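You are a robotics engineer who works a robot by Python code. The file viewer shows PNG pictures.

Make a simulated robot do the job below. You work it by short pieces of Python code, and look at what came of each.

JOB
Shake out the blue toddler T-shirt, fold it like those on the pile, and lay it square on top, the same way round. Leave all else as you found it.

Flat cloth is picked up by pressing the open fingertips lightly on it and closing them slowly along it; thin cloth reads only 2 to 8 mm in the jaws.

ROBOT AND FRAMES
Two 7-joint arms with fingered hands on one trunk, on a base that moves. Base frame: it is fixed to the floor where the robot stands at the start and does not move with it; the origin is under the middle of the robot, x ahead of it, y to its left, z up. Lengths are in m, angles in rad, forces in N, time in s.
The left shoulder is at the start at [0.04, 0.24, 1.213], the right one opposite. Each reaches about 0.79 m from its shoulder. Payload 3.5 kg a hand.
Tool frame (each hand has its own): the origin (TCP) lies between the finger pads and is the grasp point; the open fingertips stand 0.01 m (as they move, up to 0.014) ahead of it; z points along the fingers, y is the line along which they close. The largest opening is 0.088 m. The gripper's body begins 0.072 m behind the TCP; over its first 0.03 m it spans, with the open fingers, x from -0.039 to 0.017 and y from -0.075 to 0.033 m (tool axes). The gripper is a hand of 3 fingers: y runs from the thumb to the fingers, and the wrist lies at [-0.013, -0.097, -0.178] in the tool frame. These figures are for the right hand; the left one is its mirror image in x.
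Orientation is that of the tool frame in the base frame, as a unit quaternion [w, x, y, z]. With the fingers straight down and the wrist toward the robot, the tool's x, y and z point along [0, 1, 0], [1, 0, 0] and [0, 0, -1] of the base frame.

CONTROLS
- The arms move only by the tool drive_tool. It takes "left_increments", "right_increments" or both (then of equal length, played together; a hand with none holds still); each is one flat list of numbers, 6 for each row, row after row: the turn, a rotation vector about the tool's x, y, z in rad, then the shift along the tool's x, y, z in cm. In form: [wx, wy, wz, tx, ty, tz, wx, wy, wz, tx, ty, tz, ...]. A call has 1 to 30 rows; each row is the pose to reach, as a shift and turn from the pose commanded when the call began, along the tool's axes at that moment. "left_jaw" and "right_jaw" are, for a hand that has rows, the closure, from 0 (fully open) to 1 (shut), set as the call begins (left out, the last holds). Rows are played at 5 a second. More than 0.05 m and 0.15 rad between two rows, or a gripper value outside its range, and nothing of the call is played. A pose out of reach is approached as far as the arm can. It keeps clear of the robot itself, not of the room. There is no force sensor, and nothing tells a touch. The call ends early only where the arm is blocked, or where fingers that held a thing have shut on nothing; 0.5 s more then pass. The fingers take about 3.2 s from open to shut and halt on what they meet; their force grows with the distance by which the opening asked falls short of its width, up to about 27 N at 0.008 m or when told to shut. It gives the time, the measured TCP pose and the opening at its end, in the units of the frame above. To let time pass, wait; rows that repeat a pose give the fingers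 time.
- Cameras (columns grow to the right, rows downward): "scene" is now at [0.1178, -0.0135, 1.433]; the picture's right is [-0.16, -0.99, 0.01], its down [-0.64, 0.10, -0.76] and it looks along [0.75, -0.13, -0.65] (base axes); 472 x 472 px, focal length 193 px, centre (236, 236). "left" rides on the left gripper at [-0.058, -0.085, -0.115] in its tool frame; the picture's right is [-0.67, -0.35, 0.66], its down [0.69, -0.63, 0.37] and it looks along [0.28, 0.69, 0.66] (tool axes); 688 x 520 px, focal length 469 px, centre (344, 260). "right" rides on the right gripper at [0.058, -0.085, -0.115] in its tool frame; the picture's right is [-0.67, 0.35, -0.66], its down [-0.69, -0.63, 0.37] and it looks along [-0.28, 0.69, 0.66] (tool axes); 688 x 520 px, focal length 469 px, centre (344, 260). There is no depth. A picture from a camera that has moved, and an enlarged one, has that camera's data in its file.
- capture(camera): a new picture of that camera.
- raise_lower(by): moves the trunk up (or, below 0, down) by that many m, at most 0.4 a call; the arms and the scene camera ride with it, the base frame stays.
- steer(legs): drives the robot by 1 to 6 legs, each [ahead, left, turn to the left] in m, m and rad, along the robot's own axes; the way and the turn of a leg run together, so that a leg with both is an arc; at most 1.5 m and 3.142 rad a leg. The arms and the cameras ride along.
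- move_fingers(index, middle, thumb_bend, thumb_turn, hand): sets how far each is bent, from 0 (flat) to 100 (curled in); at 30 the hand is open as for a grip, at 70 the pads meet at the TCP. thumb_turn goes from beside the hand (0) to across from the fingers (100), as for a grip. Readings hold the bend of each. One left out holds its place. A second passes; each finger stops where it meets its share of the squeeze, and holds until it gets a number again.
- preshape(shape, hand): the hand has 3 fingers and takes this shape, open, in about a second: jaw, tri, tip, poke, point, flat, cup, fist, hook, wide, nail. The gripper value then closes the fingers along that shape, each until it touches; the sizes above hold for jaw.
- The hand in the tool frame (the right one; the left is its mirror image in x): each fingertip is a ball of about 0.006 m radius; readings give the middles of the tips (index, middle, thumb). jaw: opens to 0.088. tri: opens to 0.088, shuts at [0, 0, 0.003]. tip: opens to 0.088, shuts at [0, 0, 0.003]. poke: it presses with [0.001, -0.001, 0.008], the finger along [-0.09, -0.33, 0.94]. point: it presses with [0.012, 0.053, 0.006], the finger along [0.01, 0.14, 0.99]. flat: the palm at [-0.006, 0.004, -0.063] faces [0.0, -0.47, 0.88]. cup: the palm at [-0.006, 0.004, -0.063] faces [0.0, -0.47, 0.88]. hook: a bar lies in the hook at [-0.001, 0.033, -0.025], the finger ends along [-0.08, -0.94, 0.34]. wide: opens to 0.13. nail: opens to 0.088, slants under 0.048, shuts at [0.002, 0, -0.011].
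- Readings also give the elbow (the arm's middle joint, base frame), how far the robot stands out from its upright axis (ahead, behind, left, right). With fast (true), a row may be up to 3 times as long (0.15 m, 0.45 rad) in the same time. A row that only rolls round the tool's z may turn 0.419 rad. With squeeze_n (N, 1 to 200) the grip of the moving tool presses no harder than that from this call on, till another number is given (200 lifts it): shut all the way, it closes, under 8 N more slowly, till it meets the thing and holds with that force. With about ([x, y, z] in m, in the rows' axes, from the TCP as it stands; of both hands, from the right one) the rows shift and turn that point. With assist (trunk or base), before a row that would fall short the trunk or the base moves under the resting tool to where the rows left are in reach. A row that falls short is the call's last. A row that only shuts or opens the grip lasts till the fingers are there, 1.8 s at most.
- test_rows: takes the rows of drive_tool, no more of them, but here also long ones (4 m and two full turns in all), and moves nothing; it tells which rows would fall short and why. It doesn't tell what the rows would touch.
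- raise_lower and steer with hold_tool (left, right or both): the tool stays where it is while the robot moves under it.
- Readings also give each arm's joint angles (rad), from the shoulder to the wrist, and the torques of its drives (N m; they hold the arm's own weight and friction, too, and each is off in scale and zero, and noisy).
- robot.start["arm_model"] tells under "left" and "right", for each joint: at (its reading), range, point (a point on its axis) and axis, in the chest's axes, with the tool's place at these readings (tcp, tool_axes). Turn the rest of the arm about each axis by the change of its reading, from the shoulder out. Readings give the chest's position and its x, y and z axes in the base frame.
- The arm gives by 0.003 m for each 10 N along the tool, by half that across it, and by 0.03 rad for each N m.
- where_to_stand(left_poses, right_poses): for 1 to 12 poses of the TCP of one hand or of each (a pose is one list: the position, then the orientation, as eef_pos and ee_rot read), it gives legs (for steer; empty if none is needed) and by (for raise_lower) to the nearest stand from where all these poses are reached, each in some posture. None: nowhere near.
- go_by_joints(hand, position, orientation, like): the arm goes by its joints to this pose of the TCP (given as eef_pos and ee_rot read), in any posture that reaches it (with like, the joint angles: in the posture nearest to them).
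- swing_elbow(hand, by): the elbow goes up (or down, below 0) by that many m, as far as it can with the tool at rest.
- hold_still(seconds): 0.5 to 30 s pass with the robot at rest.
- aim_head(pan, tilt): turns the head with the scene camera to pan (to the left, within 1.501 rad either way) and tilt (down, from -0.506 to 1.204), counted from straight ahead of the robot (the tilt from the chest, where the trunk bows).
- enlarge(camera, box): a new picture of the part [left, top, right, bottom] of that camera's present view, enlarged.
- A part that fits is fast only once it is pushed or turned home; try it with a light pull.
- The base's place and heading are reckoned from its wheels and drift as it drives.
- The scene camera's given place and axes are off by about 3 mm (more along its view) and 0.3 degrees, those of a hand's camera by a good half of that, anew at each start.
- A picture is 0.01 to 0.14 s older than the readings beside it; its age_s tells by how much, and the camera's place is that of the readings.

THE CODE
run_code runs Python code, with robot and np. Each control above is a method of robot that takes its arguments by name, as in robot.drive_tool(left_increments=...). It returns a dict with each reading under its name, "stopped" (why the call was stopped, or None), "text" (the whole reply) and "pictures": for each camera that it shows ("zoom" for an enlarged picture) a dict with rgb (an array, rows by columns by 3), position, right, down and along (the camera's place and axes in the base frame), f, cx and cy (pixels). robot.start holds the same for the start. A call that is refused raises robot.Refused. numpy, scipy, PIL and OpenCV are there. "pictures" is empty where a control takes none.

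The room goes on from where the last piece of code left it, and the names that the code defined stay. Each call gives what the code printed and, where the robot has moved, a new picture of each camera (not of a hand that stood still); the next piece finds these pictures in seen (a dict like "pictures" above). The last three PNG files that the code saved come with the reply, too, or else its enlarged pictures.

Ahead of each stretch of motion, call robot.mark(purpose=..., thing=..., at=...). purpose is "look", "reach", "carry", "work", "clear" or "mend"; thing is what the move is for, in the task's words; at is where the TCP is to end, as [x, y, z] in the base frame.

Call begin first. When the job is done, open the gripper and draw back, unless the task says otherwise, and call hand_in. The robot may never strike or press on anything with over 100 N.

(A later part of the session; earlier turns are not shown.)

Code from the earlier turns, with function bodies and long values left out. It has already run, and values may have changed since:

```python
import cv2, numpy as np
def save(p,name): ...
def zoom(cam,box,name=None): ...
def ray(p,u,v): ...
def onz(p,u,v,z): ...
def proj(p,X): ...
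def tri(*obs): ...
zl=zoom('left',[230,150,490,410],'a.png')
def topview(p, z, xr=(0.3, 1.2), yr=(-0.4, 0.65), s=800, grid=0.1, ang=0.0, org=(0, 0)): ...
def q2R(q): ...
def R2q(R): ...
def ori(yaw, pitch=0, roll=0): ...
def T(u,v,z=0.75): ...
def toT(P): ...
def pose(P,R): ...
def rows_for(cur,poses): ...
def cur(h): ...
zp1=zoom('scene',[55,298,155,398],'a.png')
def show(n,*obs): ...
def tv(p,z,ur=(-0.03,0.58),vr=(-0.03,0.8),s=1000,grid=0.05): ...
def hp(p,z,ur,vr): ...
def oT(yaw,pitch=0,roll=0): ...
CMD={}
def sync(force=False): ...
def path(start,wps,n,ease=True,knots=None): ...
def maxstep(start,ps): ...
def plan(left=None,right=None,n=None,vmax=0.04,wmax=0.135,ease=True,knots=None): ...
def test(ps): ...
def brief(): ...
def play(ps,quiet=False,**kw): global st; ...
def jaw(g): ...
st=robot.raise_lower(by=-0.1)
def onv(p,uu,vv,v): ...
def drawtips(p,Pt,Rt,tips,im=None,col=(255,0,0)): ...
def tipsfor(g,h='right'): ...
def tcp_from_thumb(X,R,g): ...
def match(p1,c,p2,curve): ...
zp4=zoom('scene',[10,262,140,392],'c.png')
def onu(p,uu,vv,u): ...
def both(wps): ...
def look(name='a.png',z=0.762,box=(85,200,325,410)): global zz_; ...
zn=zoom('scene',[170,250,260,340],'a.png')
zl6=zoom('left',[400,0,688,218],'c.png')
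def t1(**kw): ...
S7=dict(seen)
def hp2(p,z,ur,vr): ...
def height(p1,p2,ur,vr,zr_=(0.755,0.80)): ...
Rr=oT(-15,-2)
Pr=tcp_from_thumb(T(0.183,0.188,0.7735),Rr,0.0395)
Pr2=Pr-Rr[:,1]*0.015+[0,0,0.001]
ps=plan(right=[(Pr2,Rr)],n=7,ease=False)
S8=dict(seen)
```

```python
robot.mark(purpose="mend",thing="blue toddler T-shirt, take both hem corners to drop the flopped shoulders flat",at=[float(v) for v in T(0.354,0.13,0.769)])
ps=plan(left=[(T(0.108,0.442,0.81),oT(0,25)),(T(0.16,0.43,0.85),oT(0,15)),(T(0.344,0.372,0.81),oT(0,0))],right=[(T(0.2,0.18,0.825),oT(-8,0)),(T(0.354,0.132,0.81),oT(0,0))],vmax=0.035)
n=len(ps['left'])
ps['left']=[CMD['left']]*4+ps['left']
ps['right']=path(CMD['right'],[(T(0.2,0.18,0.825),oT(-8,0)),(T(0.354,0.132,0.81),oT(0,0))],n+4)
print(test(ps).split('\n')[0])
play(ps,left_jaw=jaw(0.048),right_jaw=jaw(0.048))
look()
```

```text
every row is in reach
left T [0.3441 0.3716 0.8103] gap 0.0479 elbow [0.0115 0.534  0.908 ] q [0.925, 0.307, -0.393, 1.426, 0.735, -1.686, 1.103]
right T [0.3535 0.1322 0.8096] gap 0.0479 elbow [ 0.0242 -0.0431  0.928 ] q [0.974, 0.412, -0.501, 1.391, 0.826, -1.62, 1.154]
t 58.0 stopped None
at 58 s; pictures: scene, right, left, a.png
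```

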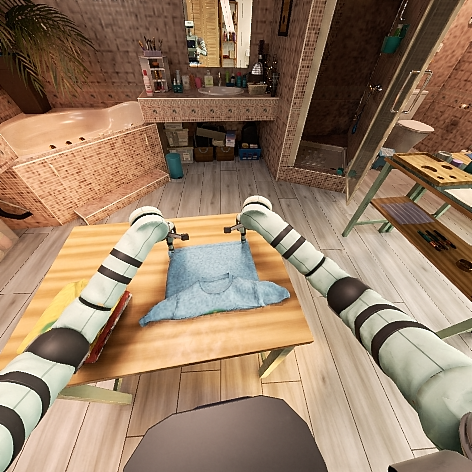

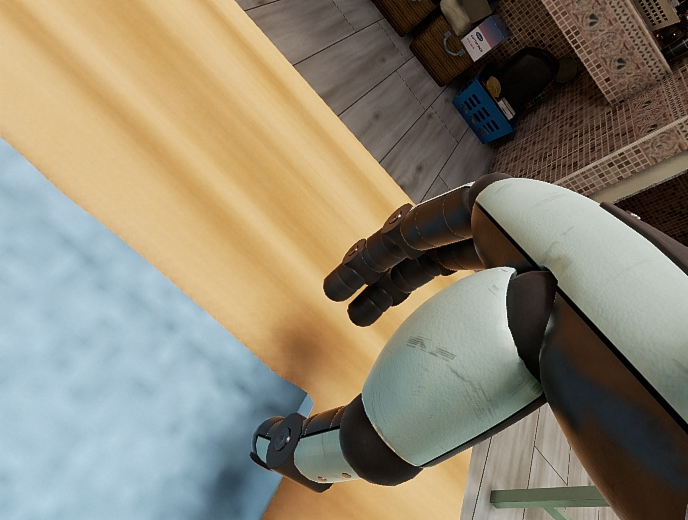

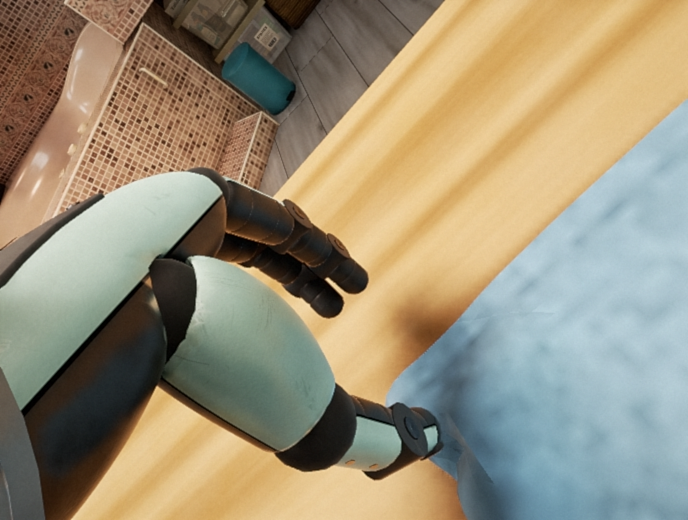

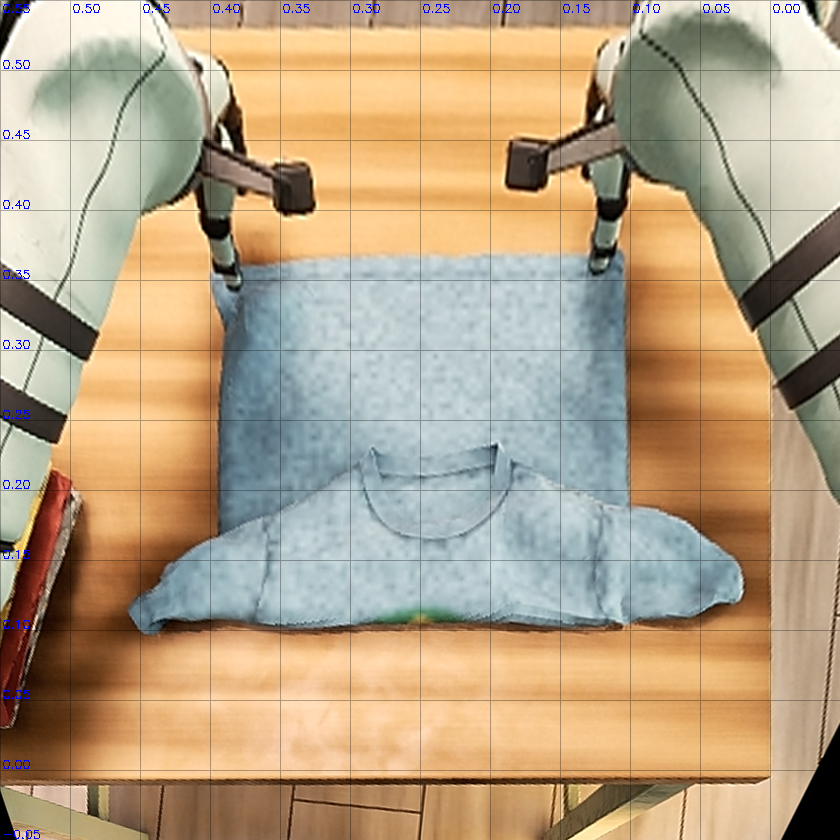

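```python
for c in [(312,398),(260,358),(180,295),(262,519)]: print('R',toT(onz(seen['right'],*c,0.765)))
for c in [(390,385),(420,355),(470,305),(550,225),(460,515),(445,470)]: print('L',toT(onz(seen['left'],*c,0.765)))
zoom('left',[350,290,600,479],'a.png');
```

```text
R [0.3636 0.1038 0.765 ]
R [0.3619 0.1328 0.765 ]
R [0.3601 0.1728 0.765 ]
R [0.3149 0.101  0.765 ]
L [0.3546 0.3922 0.765 ]
L [0.3559 0.3739 0.765 ]
L [0.358  0.3451 0.765 ]
L [0.361  0.3029 0.765 ]
L [0.3001 0.3911 0.765 ]
L [0.3145 0.3882 0.765 ]
at 58 s; pictures: a.png
```

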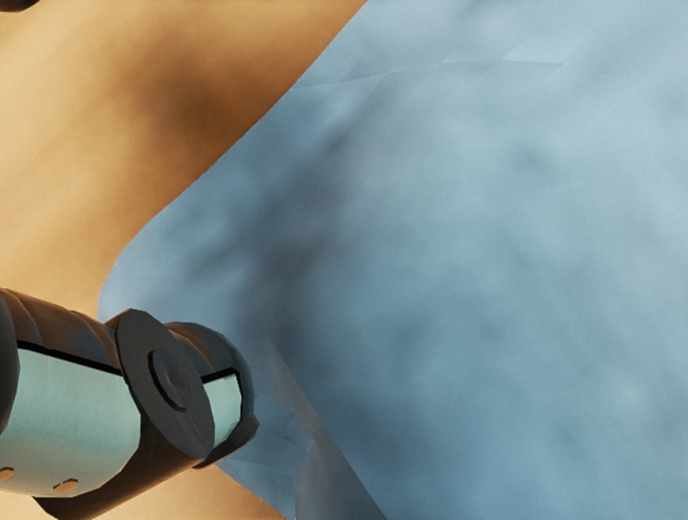

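```python
PL,PR=T(0.346,0.372,0.769),T(0.352,0.128,0.769)
ps=plan(left=[(PL,oT(0,0))],right=[(PR,oT(0,0))],n=5)
play(ps)
ps={'left':[CMD['left']]*11,'right':[CMD['right']]*11}
play(ps,left_jaw=1,right_jaw=1)
print(st['left_fingertips'],st['right_fingertips'])
ps=plan(left=[(T(0.325,0.372,0.815),oT(0,0))],right=[(T(0.33,0.128,0.815),oT(0,0))],n=3)
play(ps)
print(st['left_fingertips'],st['right_fingertips'])
```

```text
left T [0.3454 0.3714 0.7709] gap 0.0479 elbow [0.0052 0.5343 0.901 ] q [0.897, 0.3, -0.438, 1.339, 0.66, -1.534, 1.063]
right T [0.3511 0.1289 0.7705] gap 0.0471 elbow [ 0.0148 -0.0426  0.917 ] q [0.934, 0.403, -0.536, 1.326, 0.752, -1.489, 1.114]
t 59.5 stopped None
left T [0.3453 0.3713 0.7722] gap 0.0 elbow [0.0055 0.5333 0.902 ] q [0.899, 0.3, -0.436, 1.337, 0.665, -1.538, 1.061]
right T [0.3511 0.1291 0.7711] gap 0.0 elbow [ 0.0157 -0.0423  0.917 ] q [0.934, 0.401, -0.536, 1.326, 0.752, -1.487, 1.112]
t 63.8 stopped None
[[-0.0055, -0.0008, 0.0021], [0.0094, -0.0001, 0.0028], [0.0, -0.012, 0.0033]] [[0.0047, -0.0011, 0.0023], [-0.01, -0.0012, 0.0036], [0.0005, -0.0097, 0.0031]]
left T [0.3252 0.3715 0.8149] gap 0.0 elbow [0.0026 0.5398 0.9   ] q [0.881, 0.314, -0.393, 1.529, 0.757, -1.766, 1.148]
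right T [0.33   0.1282 0.8145] gap 0.0 elbow [ 0.0121 -0.0558  0.918 ] q [0.918, 0.443, -0.497, 1.527, 0.857, -1.707, 1.218]
t 64.9 stopped None
[[-0.0055, -0.0008, 0.0021], [0.0094, -0.0005, 0.0029], [0.0, -0.012, 0.0033]] [[0.0047, -0.0011, 0.0023], [-0.01, -0.0012, 0.0036], [0.0005, -0.0097, 0.0031]]
at 65 s; pictures: scene, right, left
```

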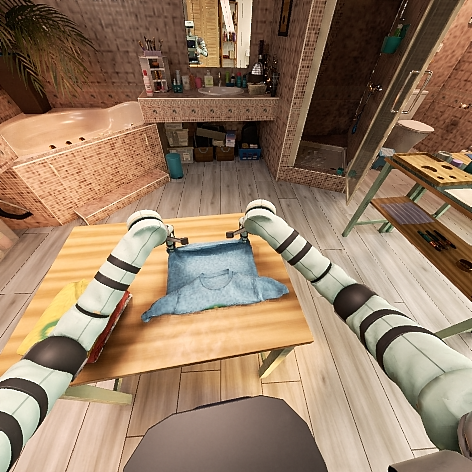

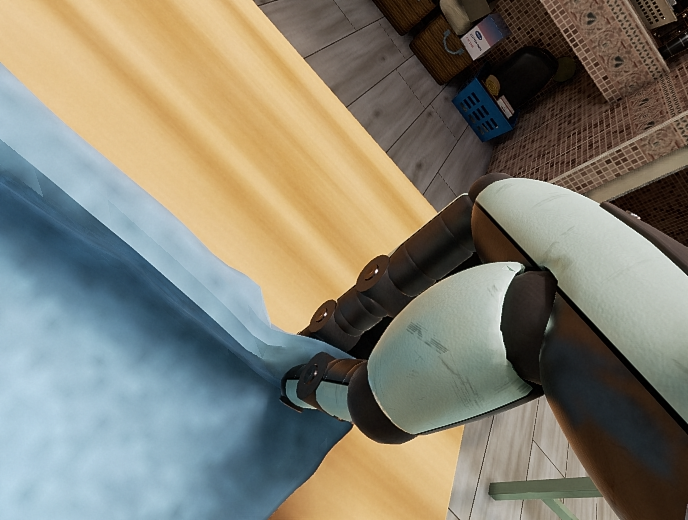

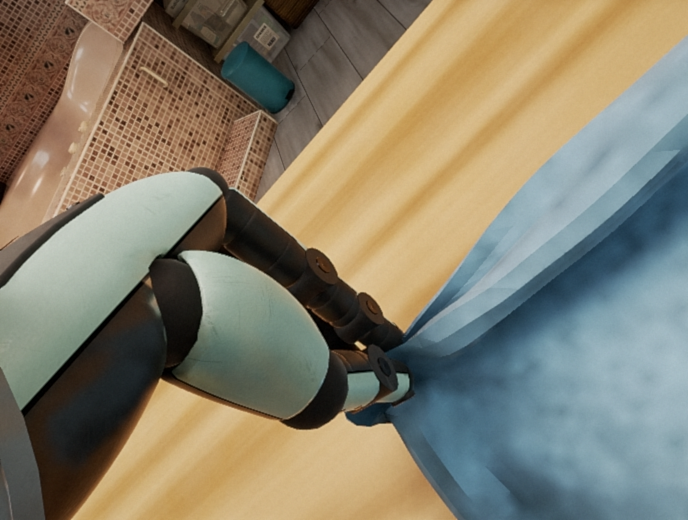

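```python
robot.mark(purpose="mend",thing="blue toddler T-shirt, raise the body so the shoulders drop flat",at=[float(v) for v in T(0.09,0.127,1.015)])
def hem(wps,vl=0.373,vr=0.127): return dict(left=[(T(u,vl,z),oT(0,p)) for u,z,p in wps],right=[(T(u,vr,z),oT(0,p)) for u,z,p in wps])
ps=plan(**hem([(0.25,0.915,0),(0.15,0.985,-5),(0.09,1.015,-10)]),vmax=0.035)
print(test(ps).split('\n')[0])
play(ps)
zoom('scene',[85,200,345,440],'a.png');
```

```text
every row is in reach
left T [0.0899 0.3729 1.0167] gap 0.0 elbow [0.0439 0.662  1.134 ] q [1.522, 1.009, -0.812, 2.402, 2.271, -2.377, 2.517]
right T [0.0903 0.1259 1.0154] gap 0.0 elbow [ 0.0342 -0.1628  1.131 ] q [1.477, 1.066, -0.773, 2.423, 2.265, -2.356, 2.457]
t 68.9 stopped None
at 69 s; pictures: scene, right, left, a.png
```

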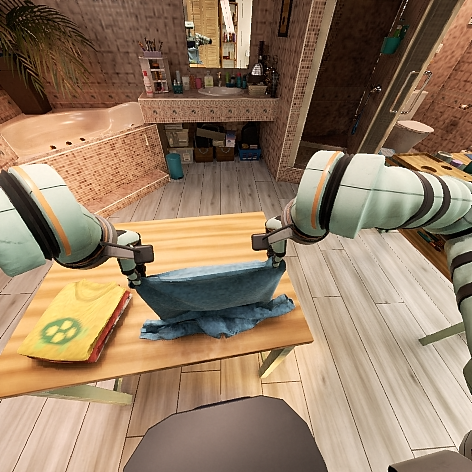

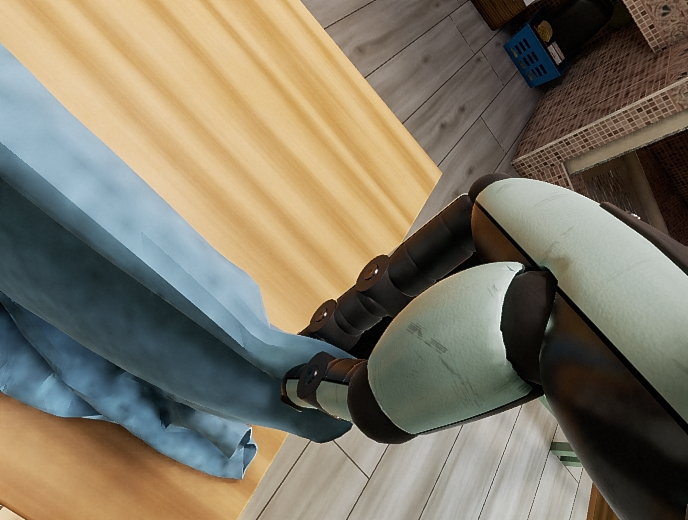

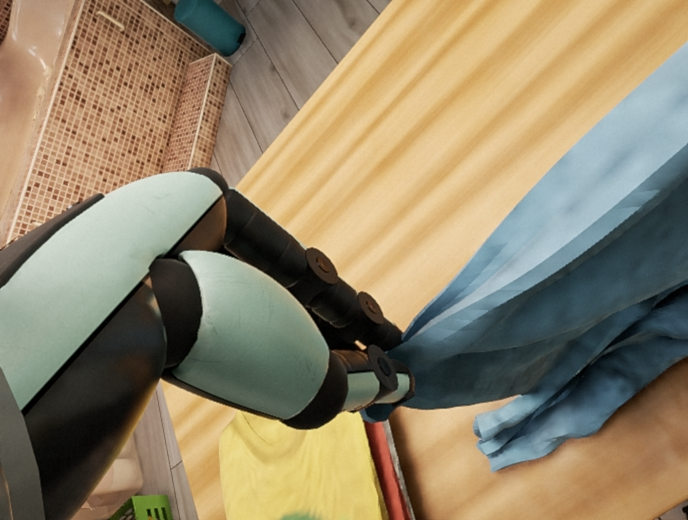

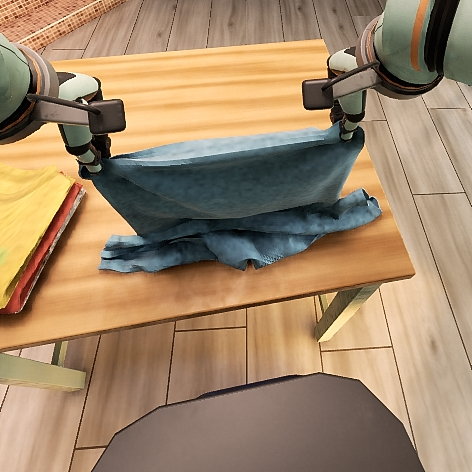

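```python
for w in [(0.09,1.15,-10),(0.09,1.15,10),(0.09,1.15,30),(0.05,1.14,-10),(0.05,1.14,10),(0.02,1.12,-10),(0.02,1.12,10)]:
    print(w,test(plan(**hem([w]))).split('\n')[0])
```

```text
(0.09, 1.15, -10) every row is in reach
(0.09, 1.15, 10) every row is in reach
(0.09, 1.15, 30) left hand would fall short: row 4, 5, 6, 7 (row 4: joint 4 at its end (1 is at the shoulder); short by 0.021 m and 0.105 rad; another posture of the arm reaches the last pose; with assist the robot looks for a place from which the rows are in reach)
(0.05, 1.14, -10) every row is in reach
(0.05, 1.14, 10) every row is in reach
(0.02, 1.12, -10) every row is in reach
(0.02, 1.12, 10) left hand would fall short: row 2, 3, 4 (row 2: joint 4, 6, 7 at its end (1 is at the shoulder); short by 0.009 m and 0.035 rad; another posture of the arm reaches the last pose; with assist the robot looks for a place from which the rows are in reach)
at 70 s; pictures: scene
```

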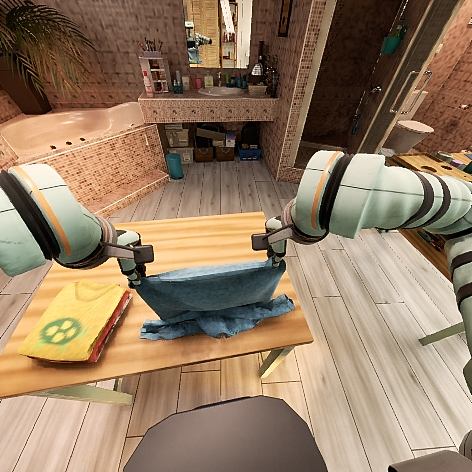

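```python
robot.mark(purpose="mend",thing="blue toddler T-shirt, let it hang open from the hem",at=[float(v) for v in T(0.07,0.127,1.15)])
play(plan(**hem([(0.07,1.15,-5)])))
za=zoom('scene',[60,190,360,472],'a.png');
```

```text
left T [0.0693 0.3735 1.1517] gap 0.0 elbow [0.0006 0.6647 1.263 ] q [2.044, 1.18, -0.904, 2.265, 2.574, -2.265, 2.4]
right T [0.0693 0.1256 1.151 ] gap 0.0 elbow [-0.0015 -0.1612  1.253 ] q [1.983, 1.216, -0.838, 2.281, 2.613, -2.318, 2.396]
t 72.2 stopped None
at 72 s; pictures: scene, right, left, a.png
```

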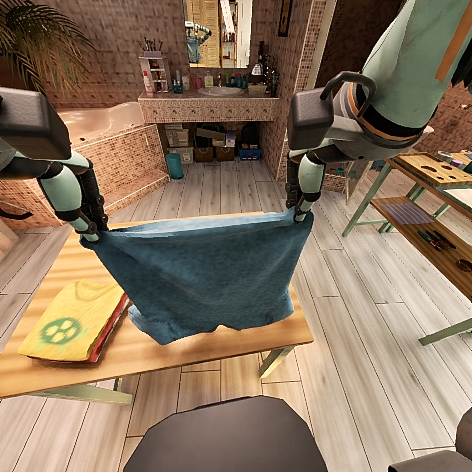

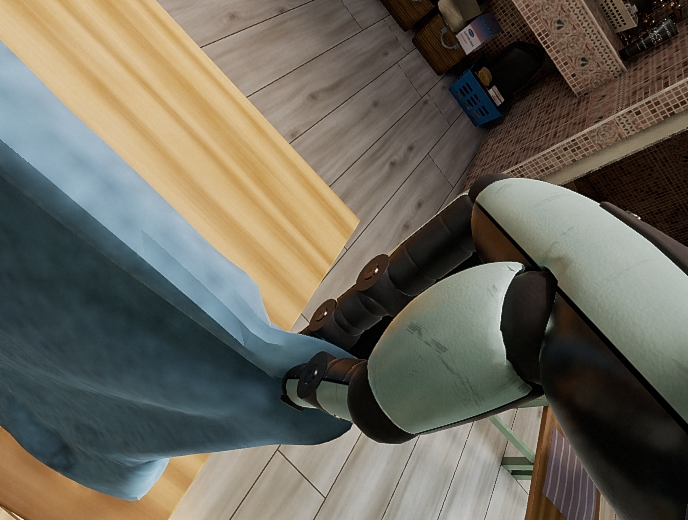

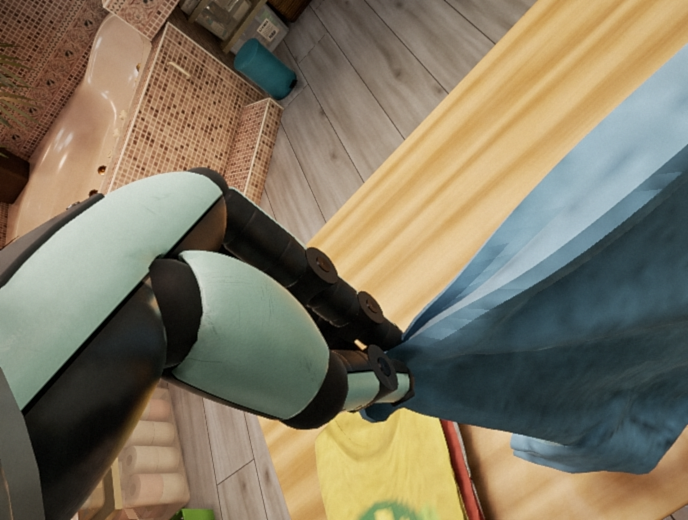

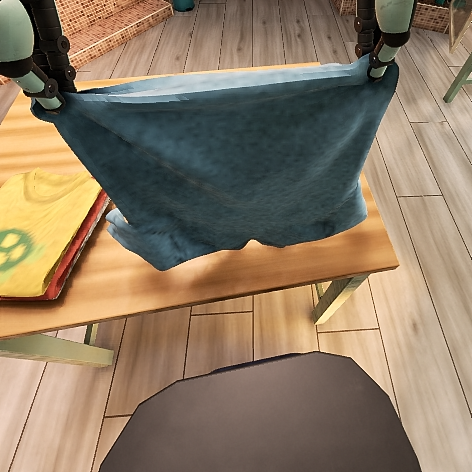

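```python
zoom('scene',[185,0,265,80],'a.png');zoom('scene',[110,270,310,370],'b.png');zoom('right',[0,380,240,520],'c.png');
```

```text
at 74 s; pictures: a.png, b.png, c.png
```

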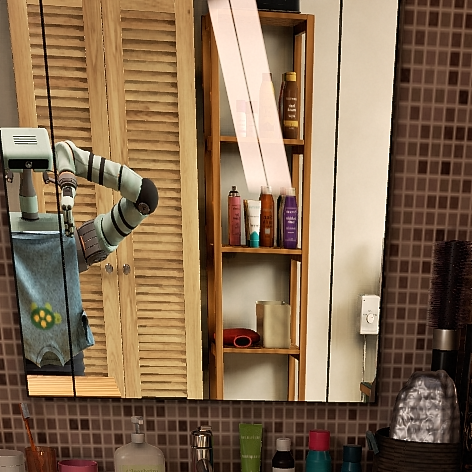

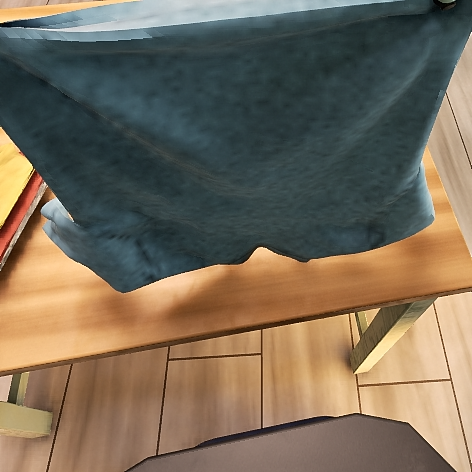

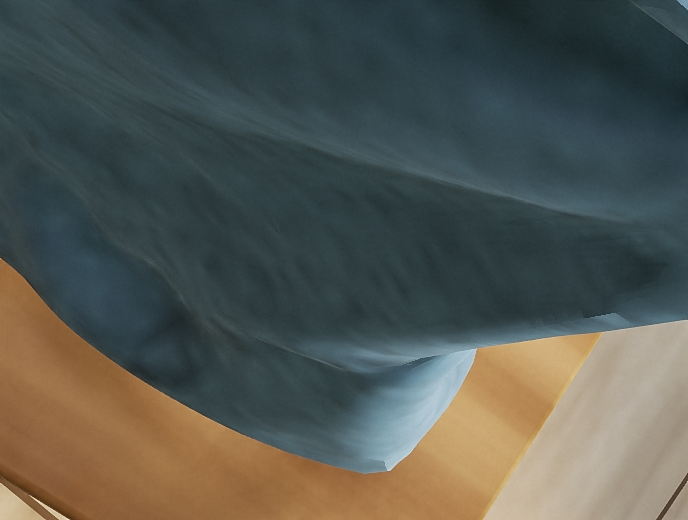

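```python
zoom('right',[270,0,380,60],'a.png');zoom('left',[480,390,688,520],'b.png');zoom('scene',[180,35,210,70],'c.png');
```

```text
at 74 s; pictures: a.png, b.png, c.png
```

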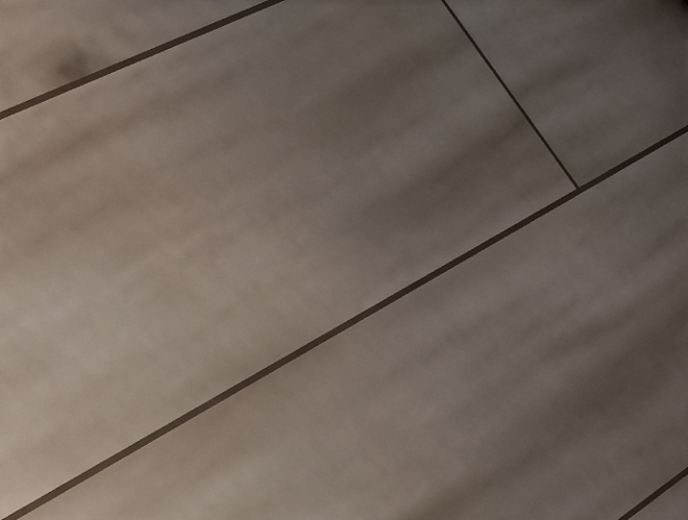

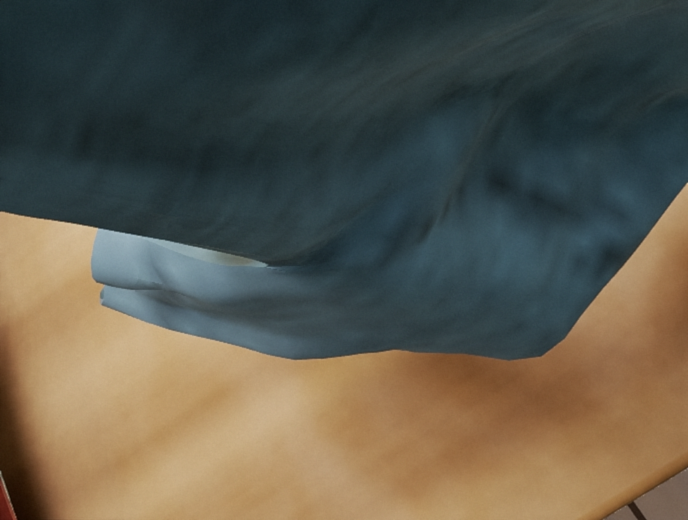

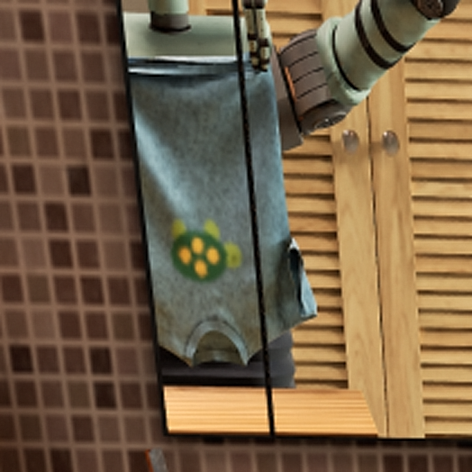

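```python
for w in [(0.0,1.135,-10),(0.0,1.135,-25),(-0.02,1.13,-15),(-0.02,1.13,-25),(-0.03,1.13,-35)]:
    print(w,test(plan(**hem([w]))).split('\n')[0])
print(st['chest position'],toT(st['chest position']),toT(seen['scene']['position']))
print(toT(onu(za,247,243,0.06)),toT(onu(za,285,247,0.06)),toT(onu(za,215,251,0.06)))
```

```text
(0.0, 1.135, -10) every row is in reach
(0.0, 1.135, -25) every row is in reach
(-0.02, 1.13, -15) every row is in reach
(-0.02, 1.13, -25) every row is in reach
(-0.03, 1.13, -35) left hand would fall short: row 5 (row 5: joint 5 at its end (1 is at the shoulder); short by 0.016 m and 0.087 rad; another posture of the arm reaches the last pose; with assist the robot looks for a place from which the rows are in reach)
[0.2001, 0.1375, 1.1107] [-0.2641  0.2569  1.1107] [-0.1166  0.2431  1.3143]
[0.06   0.2486 0.7855] [0.06   0.1821 0.7347] [0.06   0.3025 0.7712]
at 74 s; pictures: scene
```

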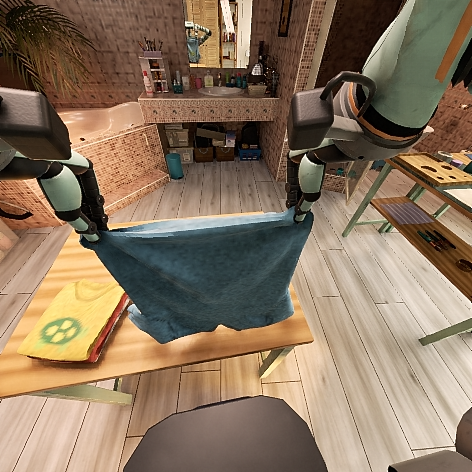

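```python
robot.mark(purpose="mend",thing="blue toddler T-shirt, lay flat face down",at=[float(v) for v in T(0.318,0.127,0.778)])
ps1=plan(**hem([(0.01,1.14,-15),(-0.018,1.115,-20),(-0.02,1.08,-20)]),n=8)
sv=dict(CMD)
for h in ps1: CMD[h]=ps1[h][-1]
ps2=plan(**hem([(0.03,1.05,-15),(0.16,0.945,-8),(0.275,0.825,0),(0.318,0.78,0)]),vmax=0.032)
CMD.update(sv)
ps={h:ps1[h]+ps2[h] for h in ps1}
tt=test(ps).split('\n')[0];print(len(ps['left']),tt)
if tt.startswith('every'):
    play(ps);look();save(zz_,'b.png')
```

```text
26 every row is in reach
left T [0.3172 0.3719 0.781 ] gap 0.0 elbow [0.0404 0.6103 0.985 ] q [1.133, 0.675, -1.035, 1.527, 0.979, -1.429, 1.52]
right T [0.3169 0.1279 0.7799] gap 0.0 elbow [ 0.016  -0.0889  0.939 ] q [0.958, 0.59, -0.754, 1.541, 0.895, -1.539, 1.356]
t 79.9 stopped None
at 80 s; pictures: scene, right, left, a.png, b.png
```

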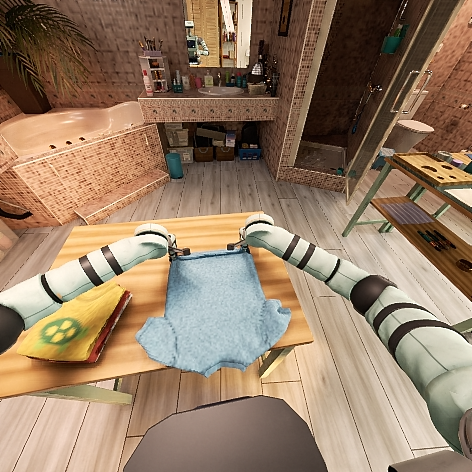

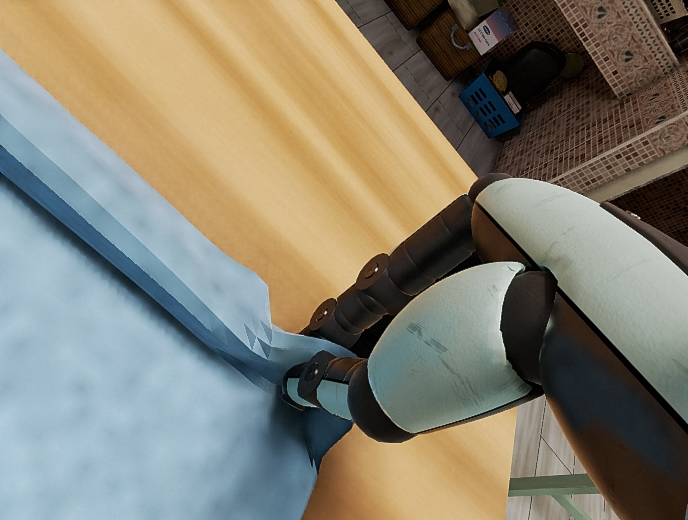

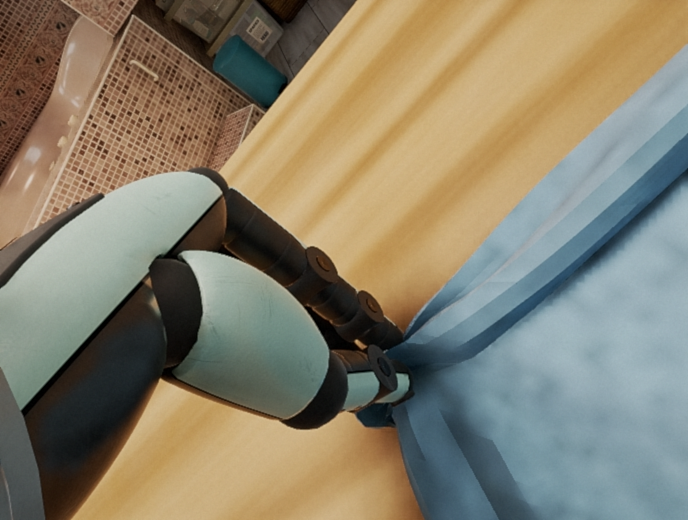

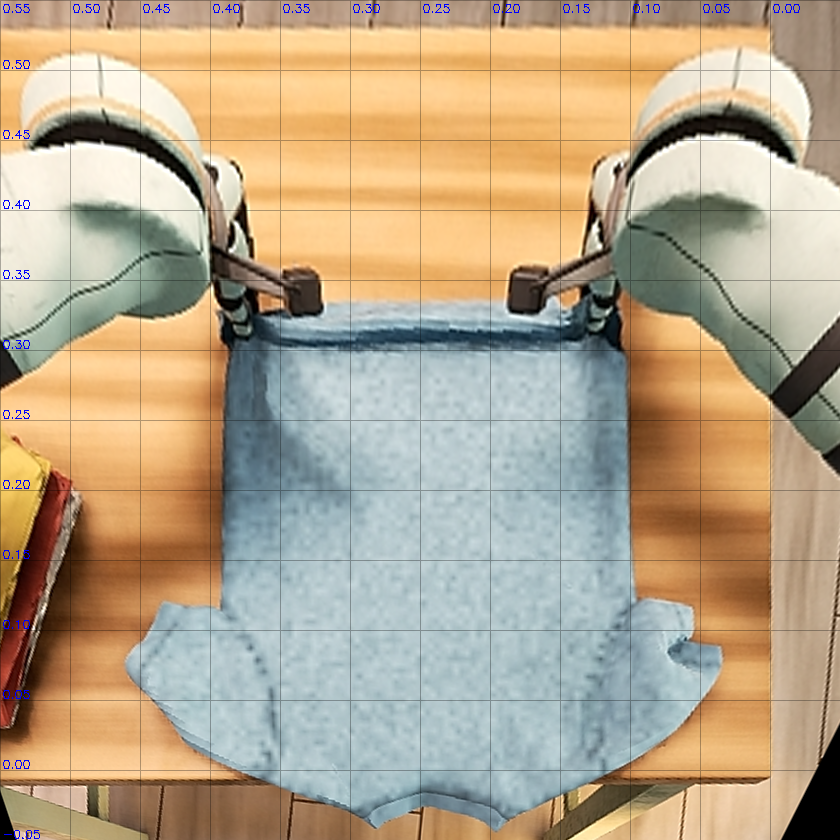

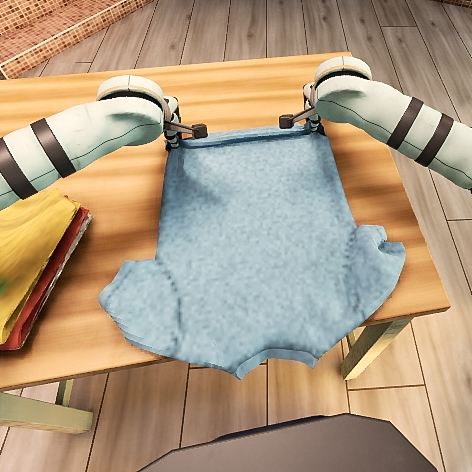

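```python
ZFLAT=zz_
save(tv(zp4,0.808,(-0.02,0.3),(0.44,0.76),2400,0.02),'a.png')
zsl=zoom('scene',[125,300,205,380],'b.png');zsr=zoom('scene',[230,285,310,365],'c.png')
for nm,c in dict(nl=(26,330),nr=(279,357),fr=(420,98),neckR=(381,69),neckL=(266,62),fl=(205,82),ml=(118,195),mr=(352,222)).items(): print(nm,toT(onz(zp4,*c,0.806)))
show('nl',(zp4,26,330),(zp1,22,353))
show('nr',(zp4,279,357),(zl,393,447))
show('fr',(zp4,420,98),(zl,397,67))
show('neckR',(zp4,381,69),(zl,325,63))
```

```text
nl [0.0636 0.6944 0.806 ]
nr [0.0251 0.5383 0.806 ]
fr [0.1922 0.4933 0.806 ]
neckR [0.223  0.5292 0.806 ]
neckL [0.2422 0.6202 0.806 ]
fl [0.2299 0.6597 0.806 ]
ml [0.1447 0.6812 0.806 ]
mr [0.102  0.5179 0.806 ]
nl [0.5982 0.4326 0.8584] T [0.042  0.6466 0.8584] [0.0029 0.0029]
nr [0.5517 0.3307 0.8097] T [0.0241 0.5361 0.8097] [0.0001 0.0001]
fr [0.7002 0.243  0.8081] T [0.1905 0.4907 0.8081] [0.0014 0.0014]
neckR [0.7363 0.2682 0.812 ] T [0.2187 0.5245 0.812 ] [0.0011 0.0011]
at 80 s; pictures: a.png, b.png, c.png
```

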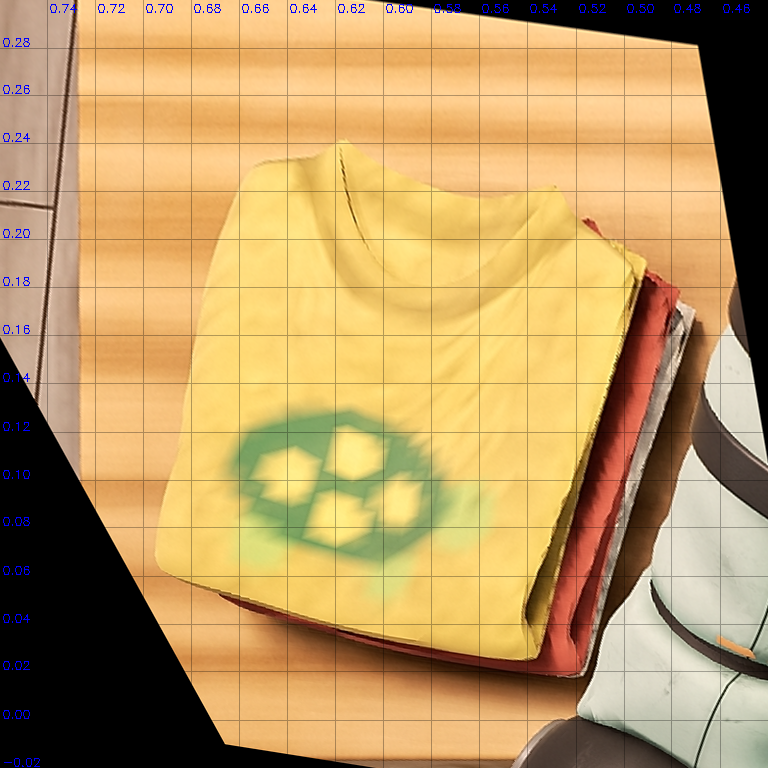

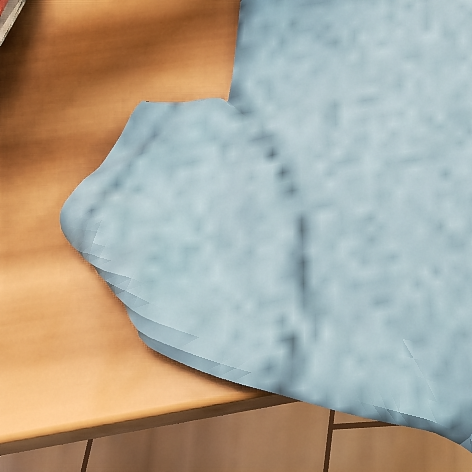

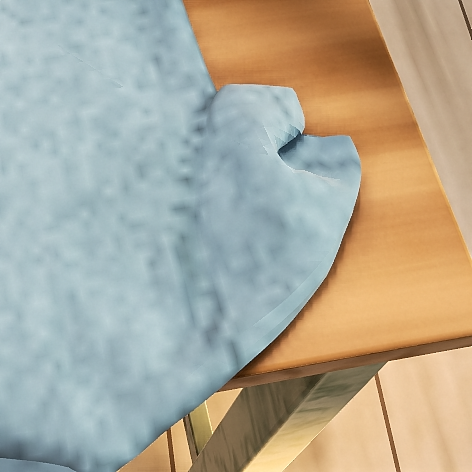

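```python
def seq(*parts):
    # chain several plans: each is dict(kwargs for plan)
    sv=dict(CMD);out={}
    for kw in parts:
        p=plan(**kw)
        for h in p: out.setdefault(h,[]).extend(p[h]);CMD[h]=p[h][-1]
    CMD.update(sv);return out
ps=seq(dict(**hem([(0.333,0.777,0)]),n=5,ease=False),
       dict(left=[(T(0.335,0.375,0.82),oT(-5,0)),(T(0.15,0.43,0.85),oT(-50,-5)),(T(0.068,0.44,0.815),oT(-70,-3))],
            right=[(T(0.335,0.135,0.82),oT(5,0)),(T(0.325,0.27,0.84),oT(35,0)),(T(0.32,0.385,0.81),oT(60,0))]))
tt=test(ps).split('\n')[0];print(len(ps['left']),tt)
if tt.startswith('every'):
    robot.mark(purpose="reach",thing="blue toddler T-shirt, left sleeve and left hem corner",at=[float(v) for v in T(0.32,0.385,0.769)])
    play(ps,left_jaw=jaw(0.048),right_jaw=jaw(0.045));look()
```

```text
18 every row is in reach
left T [0.067  0.4402 0.8162] gap 0.0471 elbow [-0.0956  0.7701  1.059 ] q [0.768, 1.374, -0.922, 2.337, 1.536, -0.937, 0.129]
right T [0.3189 0.3872 0.8107] gap 0.0452 elbow [0.0637 0.1045 1.006 ] q [1.384, 0.042, -0.78, 0.723, 1.356, -1.122, -0.002]
t 84.2 stopped None
at 84 s; pictures: scene, right, left, a.png
```

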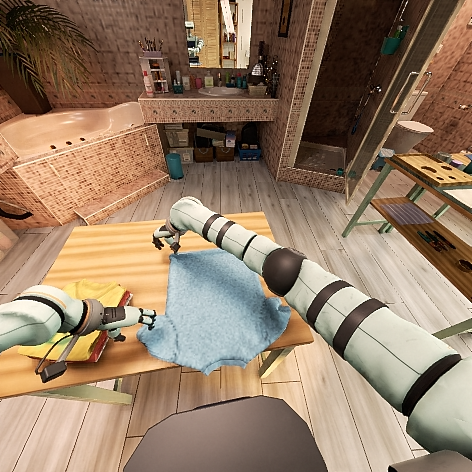

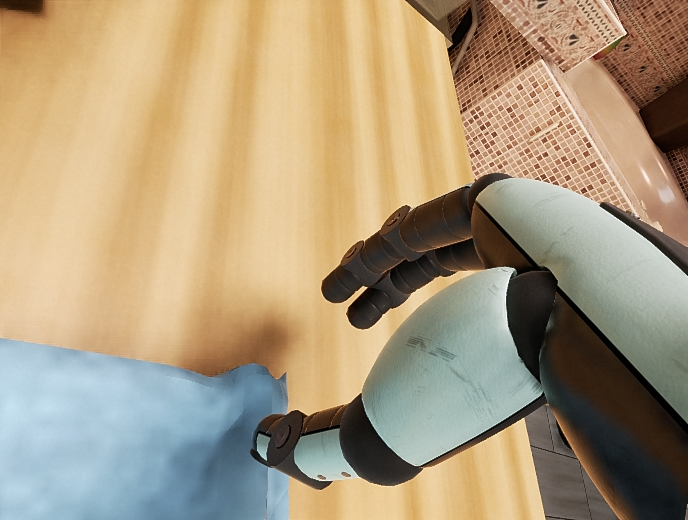

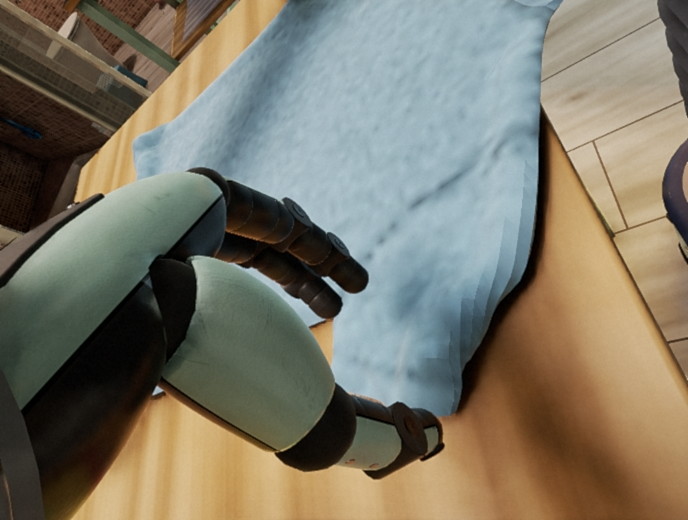

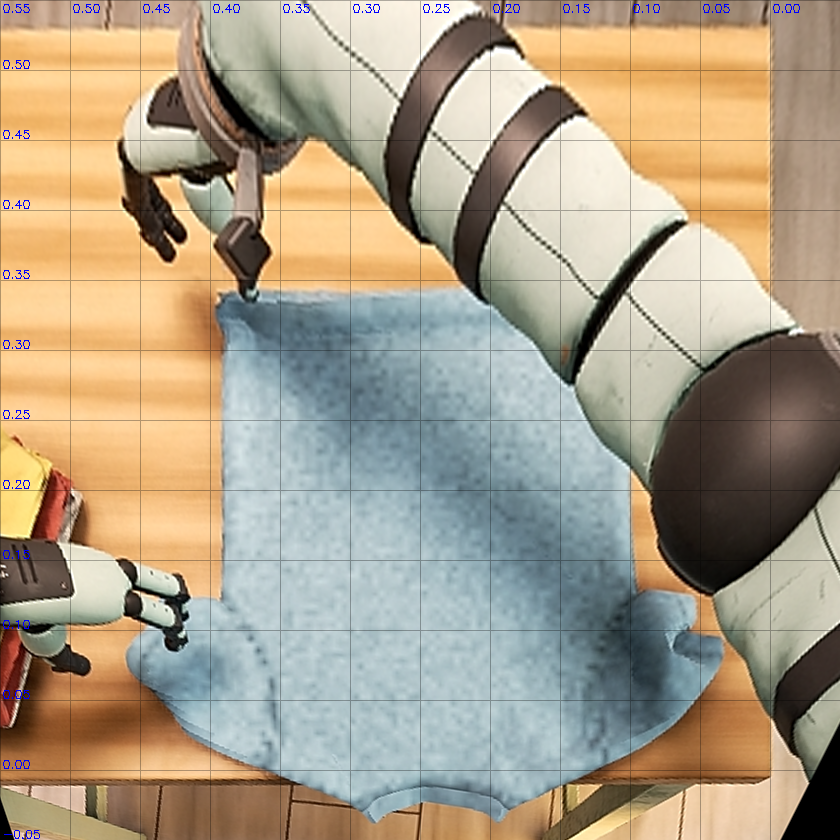

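```python
S9=dict(seen)
zoom('right',[100,320,364,520],'a.png');zoom('scene',[155,225,215,285],'b.png');zoom('left',[310,250,560,440],'c.png')
for c in [(286,373),(255,364),(210,376),(100,354),(0,339),(289,519)]: print('R',toT(onz(seen['right'],*c,0.766)))
for c in [(456,413),(345,392),(332,320),(495,312),(528,260),(537,180)]: print('L',toT(onz(seen['left'],*c,0.77)))
```

```text
R [0.3356 0.3912 0.766 ]
R [0.3208 0.3927 0.766 ]
R [0.3024 0.3855 0.766 ]
R [0.2643 0.3875 0.766 ]
R [0.2375 0.3875 0.766 ]
R [0.3382 0.3383 0.766 ]
L [0.0628 0.4569 0.77  ]
L [0.1129 0.4344 0.77  ]
L [0.115 0.398 0.77 ]
L [0.037  0.4259 0.77  ]
L [0.0189 0.4117 0.77  ]
L [0.0045 0.3814 0.77  ]
at 84 s; pictures: a.png, b.png, c.png
```

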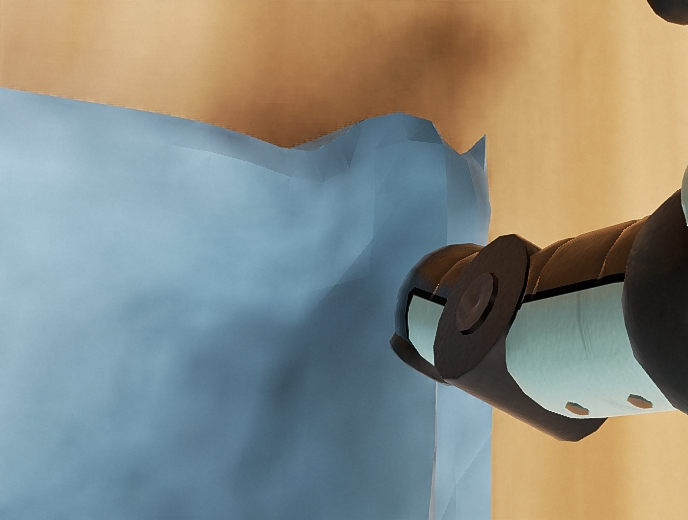

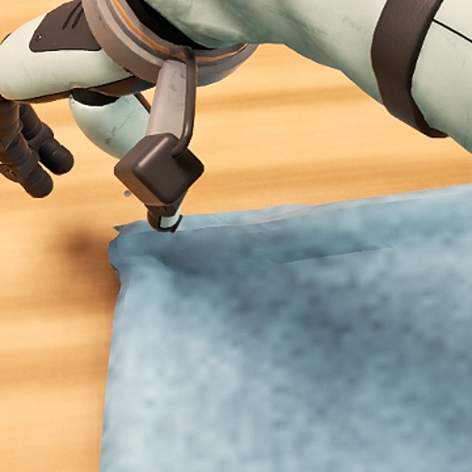

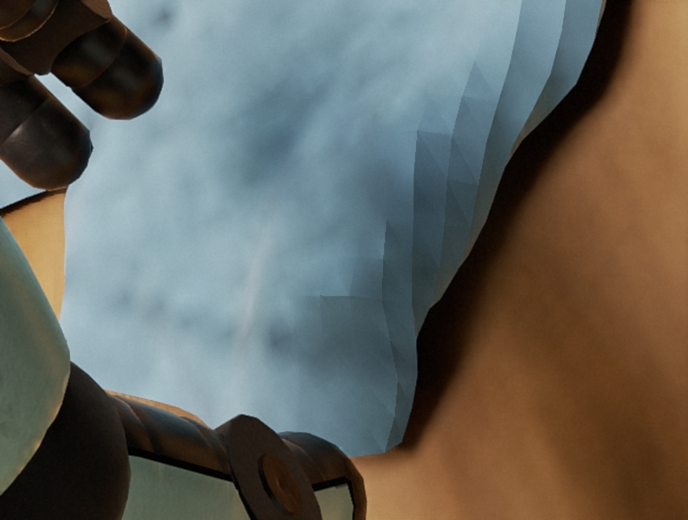

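```python
PL,RL=T(0.078,0.441,0.7695),oT(-70,0)
PR,RR=T(0.308,0.377,0.769),oT(62,0)
ps=plan(left=[(PL,RL)],right=[(PR,RR)],n=5)
tt=test(ps).split('\n')[0];print(tt)
if tt.startswith('every'):
    play(ps)
    robot.mark(purpose="work",thing="blue toddler T-shirt, fold the left side in",at=[float(v) for v in T(0.308,0.29,0.78)])
    play({'left':[CMD['left']]*2,'right':[CMD['right']]*2},left_jaw=1,right_jaw=1)
    print(st['left_fingertips'],st['right_fingertips'])
```

```text
every row is in reach
left T [0.0766 0.4404 0.7713] gap 0.0467 elbow [-0.1015  0.7653  1.028 ] q [0.672, 1.295, -0.946, 2.222, 1.443, -0.822, -0.009]
right T [0.3067 0.3785 0.7708] gap 0.0448 elbow [0.0551 0.098  0.983 ] q [1.304, 0.04, -0.792, 0.728, 1.333, -1.07, -0.082]
t 85.7 stopped None
left T [0.0766 0.4404 0.7723] gap 0.0 elbow [-0.1015  0.7653  1.029 ] q [0.674, 1.297, -0.944, 2.224, 1.447, -0.822, -0.007]
right T [0.3058 0.3789 0.7711] gap 0.0 elbow [0.0551 0.098  0.983 ] q [1.304, 0.04, -0.792, 0.731, 1.332, -1.07, -0.077]
t 88.5 stopped None
[[-0.0063, 0.0042, 0.0036], [0.0103, 0.001, 0.0033], [-0.0006, -0.0077, 0.0043]] [[0.005, 0.001, 0.0025], [-0.0085, 0.0005, 0.0027], [-0.0005, -0.0079, 0.0032]]
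at 89 s; pictures: scene, right, left
```

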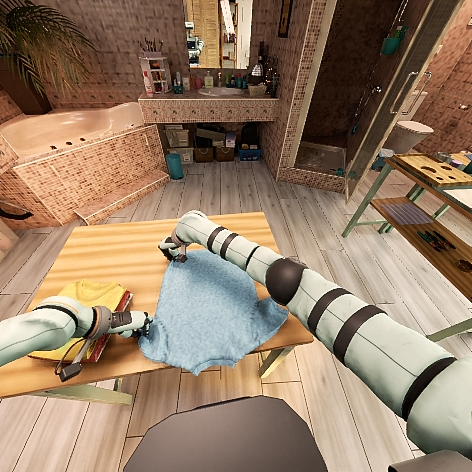

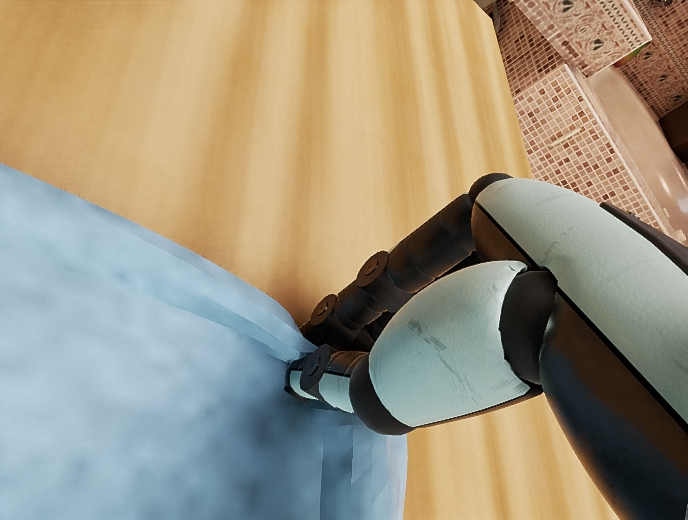

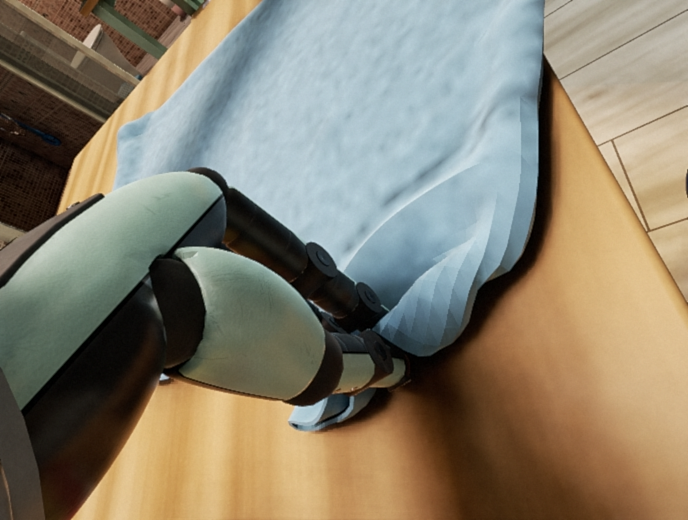

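```python
look();save(zz_,'b.png')
```

```text
at 91 s; pictures: a.png, b.png
```

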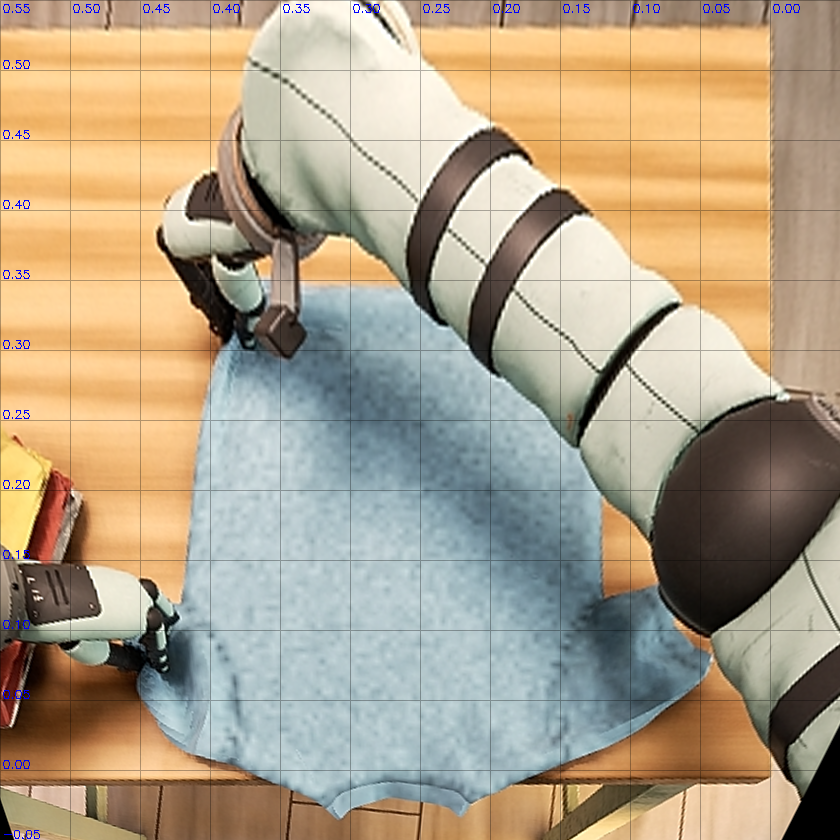

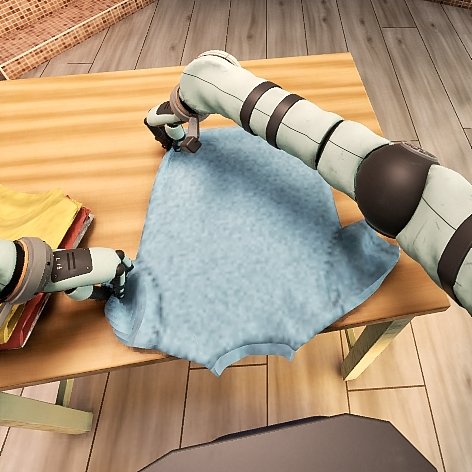

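```python
def arc(h,u0,u1,v0,v1,z0,z1,H,o0,o1,n):
    out=[]
    for i in range(1,n+1):
        t=i/n;t=0.5*t+0.5*(3*t*t-2*t**3);th=np.pi*t;s=(1-np.cos(th))/2
        s=0.75*s+0.25*t
        z=z0+(z1-z0)*t+H*np.sin(th)
        o=np.array(o0)+(np.array(o1)-np.array(o0))*t
        out.append((T(u0+(u1-u0)*s,v0+(v1-v0)*s,z),oT(*o)))
    return out
ps={'left':arc('left',0.078,0.078,0.441,0.262,0.7695,0.781,0.068,(-70,0),(-85,-28),14),
    'right':arc('right',0.308,0.311,0.377,0.313,0.769,0.781,0.03,(62,0),(72,35),14)}
tt=test(ps).split('\n')[0];print(tt)
if tt.startswith('every'):
    play(ps);look();save(zz_,'b.png')
```

```text
every row is in reach
left T [0.0768 0.2607 0.7833] gap 0.0 elbow [0.0754 0.5504 1.021 ] q [1.365, 0.534, -1.365, 1.887, 1.67, -1.585, 0.62]
right T [0.3096 0.3132 0.7825] gap 0.0 elbow [0.0061 0.0079 0.897 ] q [0.909, 0.215, -0.452, 1.023, 1.873, -0.929, -0.997]
t 94.2 stopped None
at 94 s; pictures: scene, right, left, a.png, b.png
```

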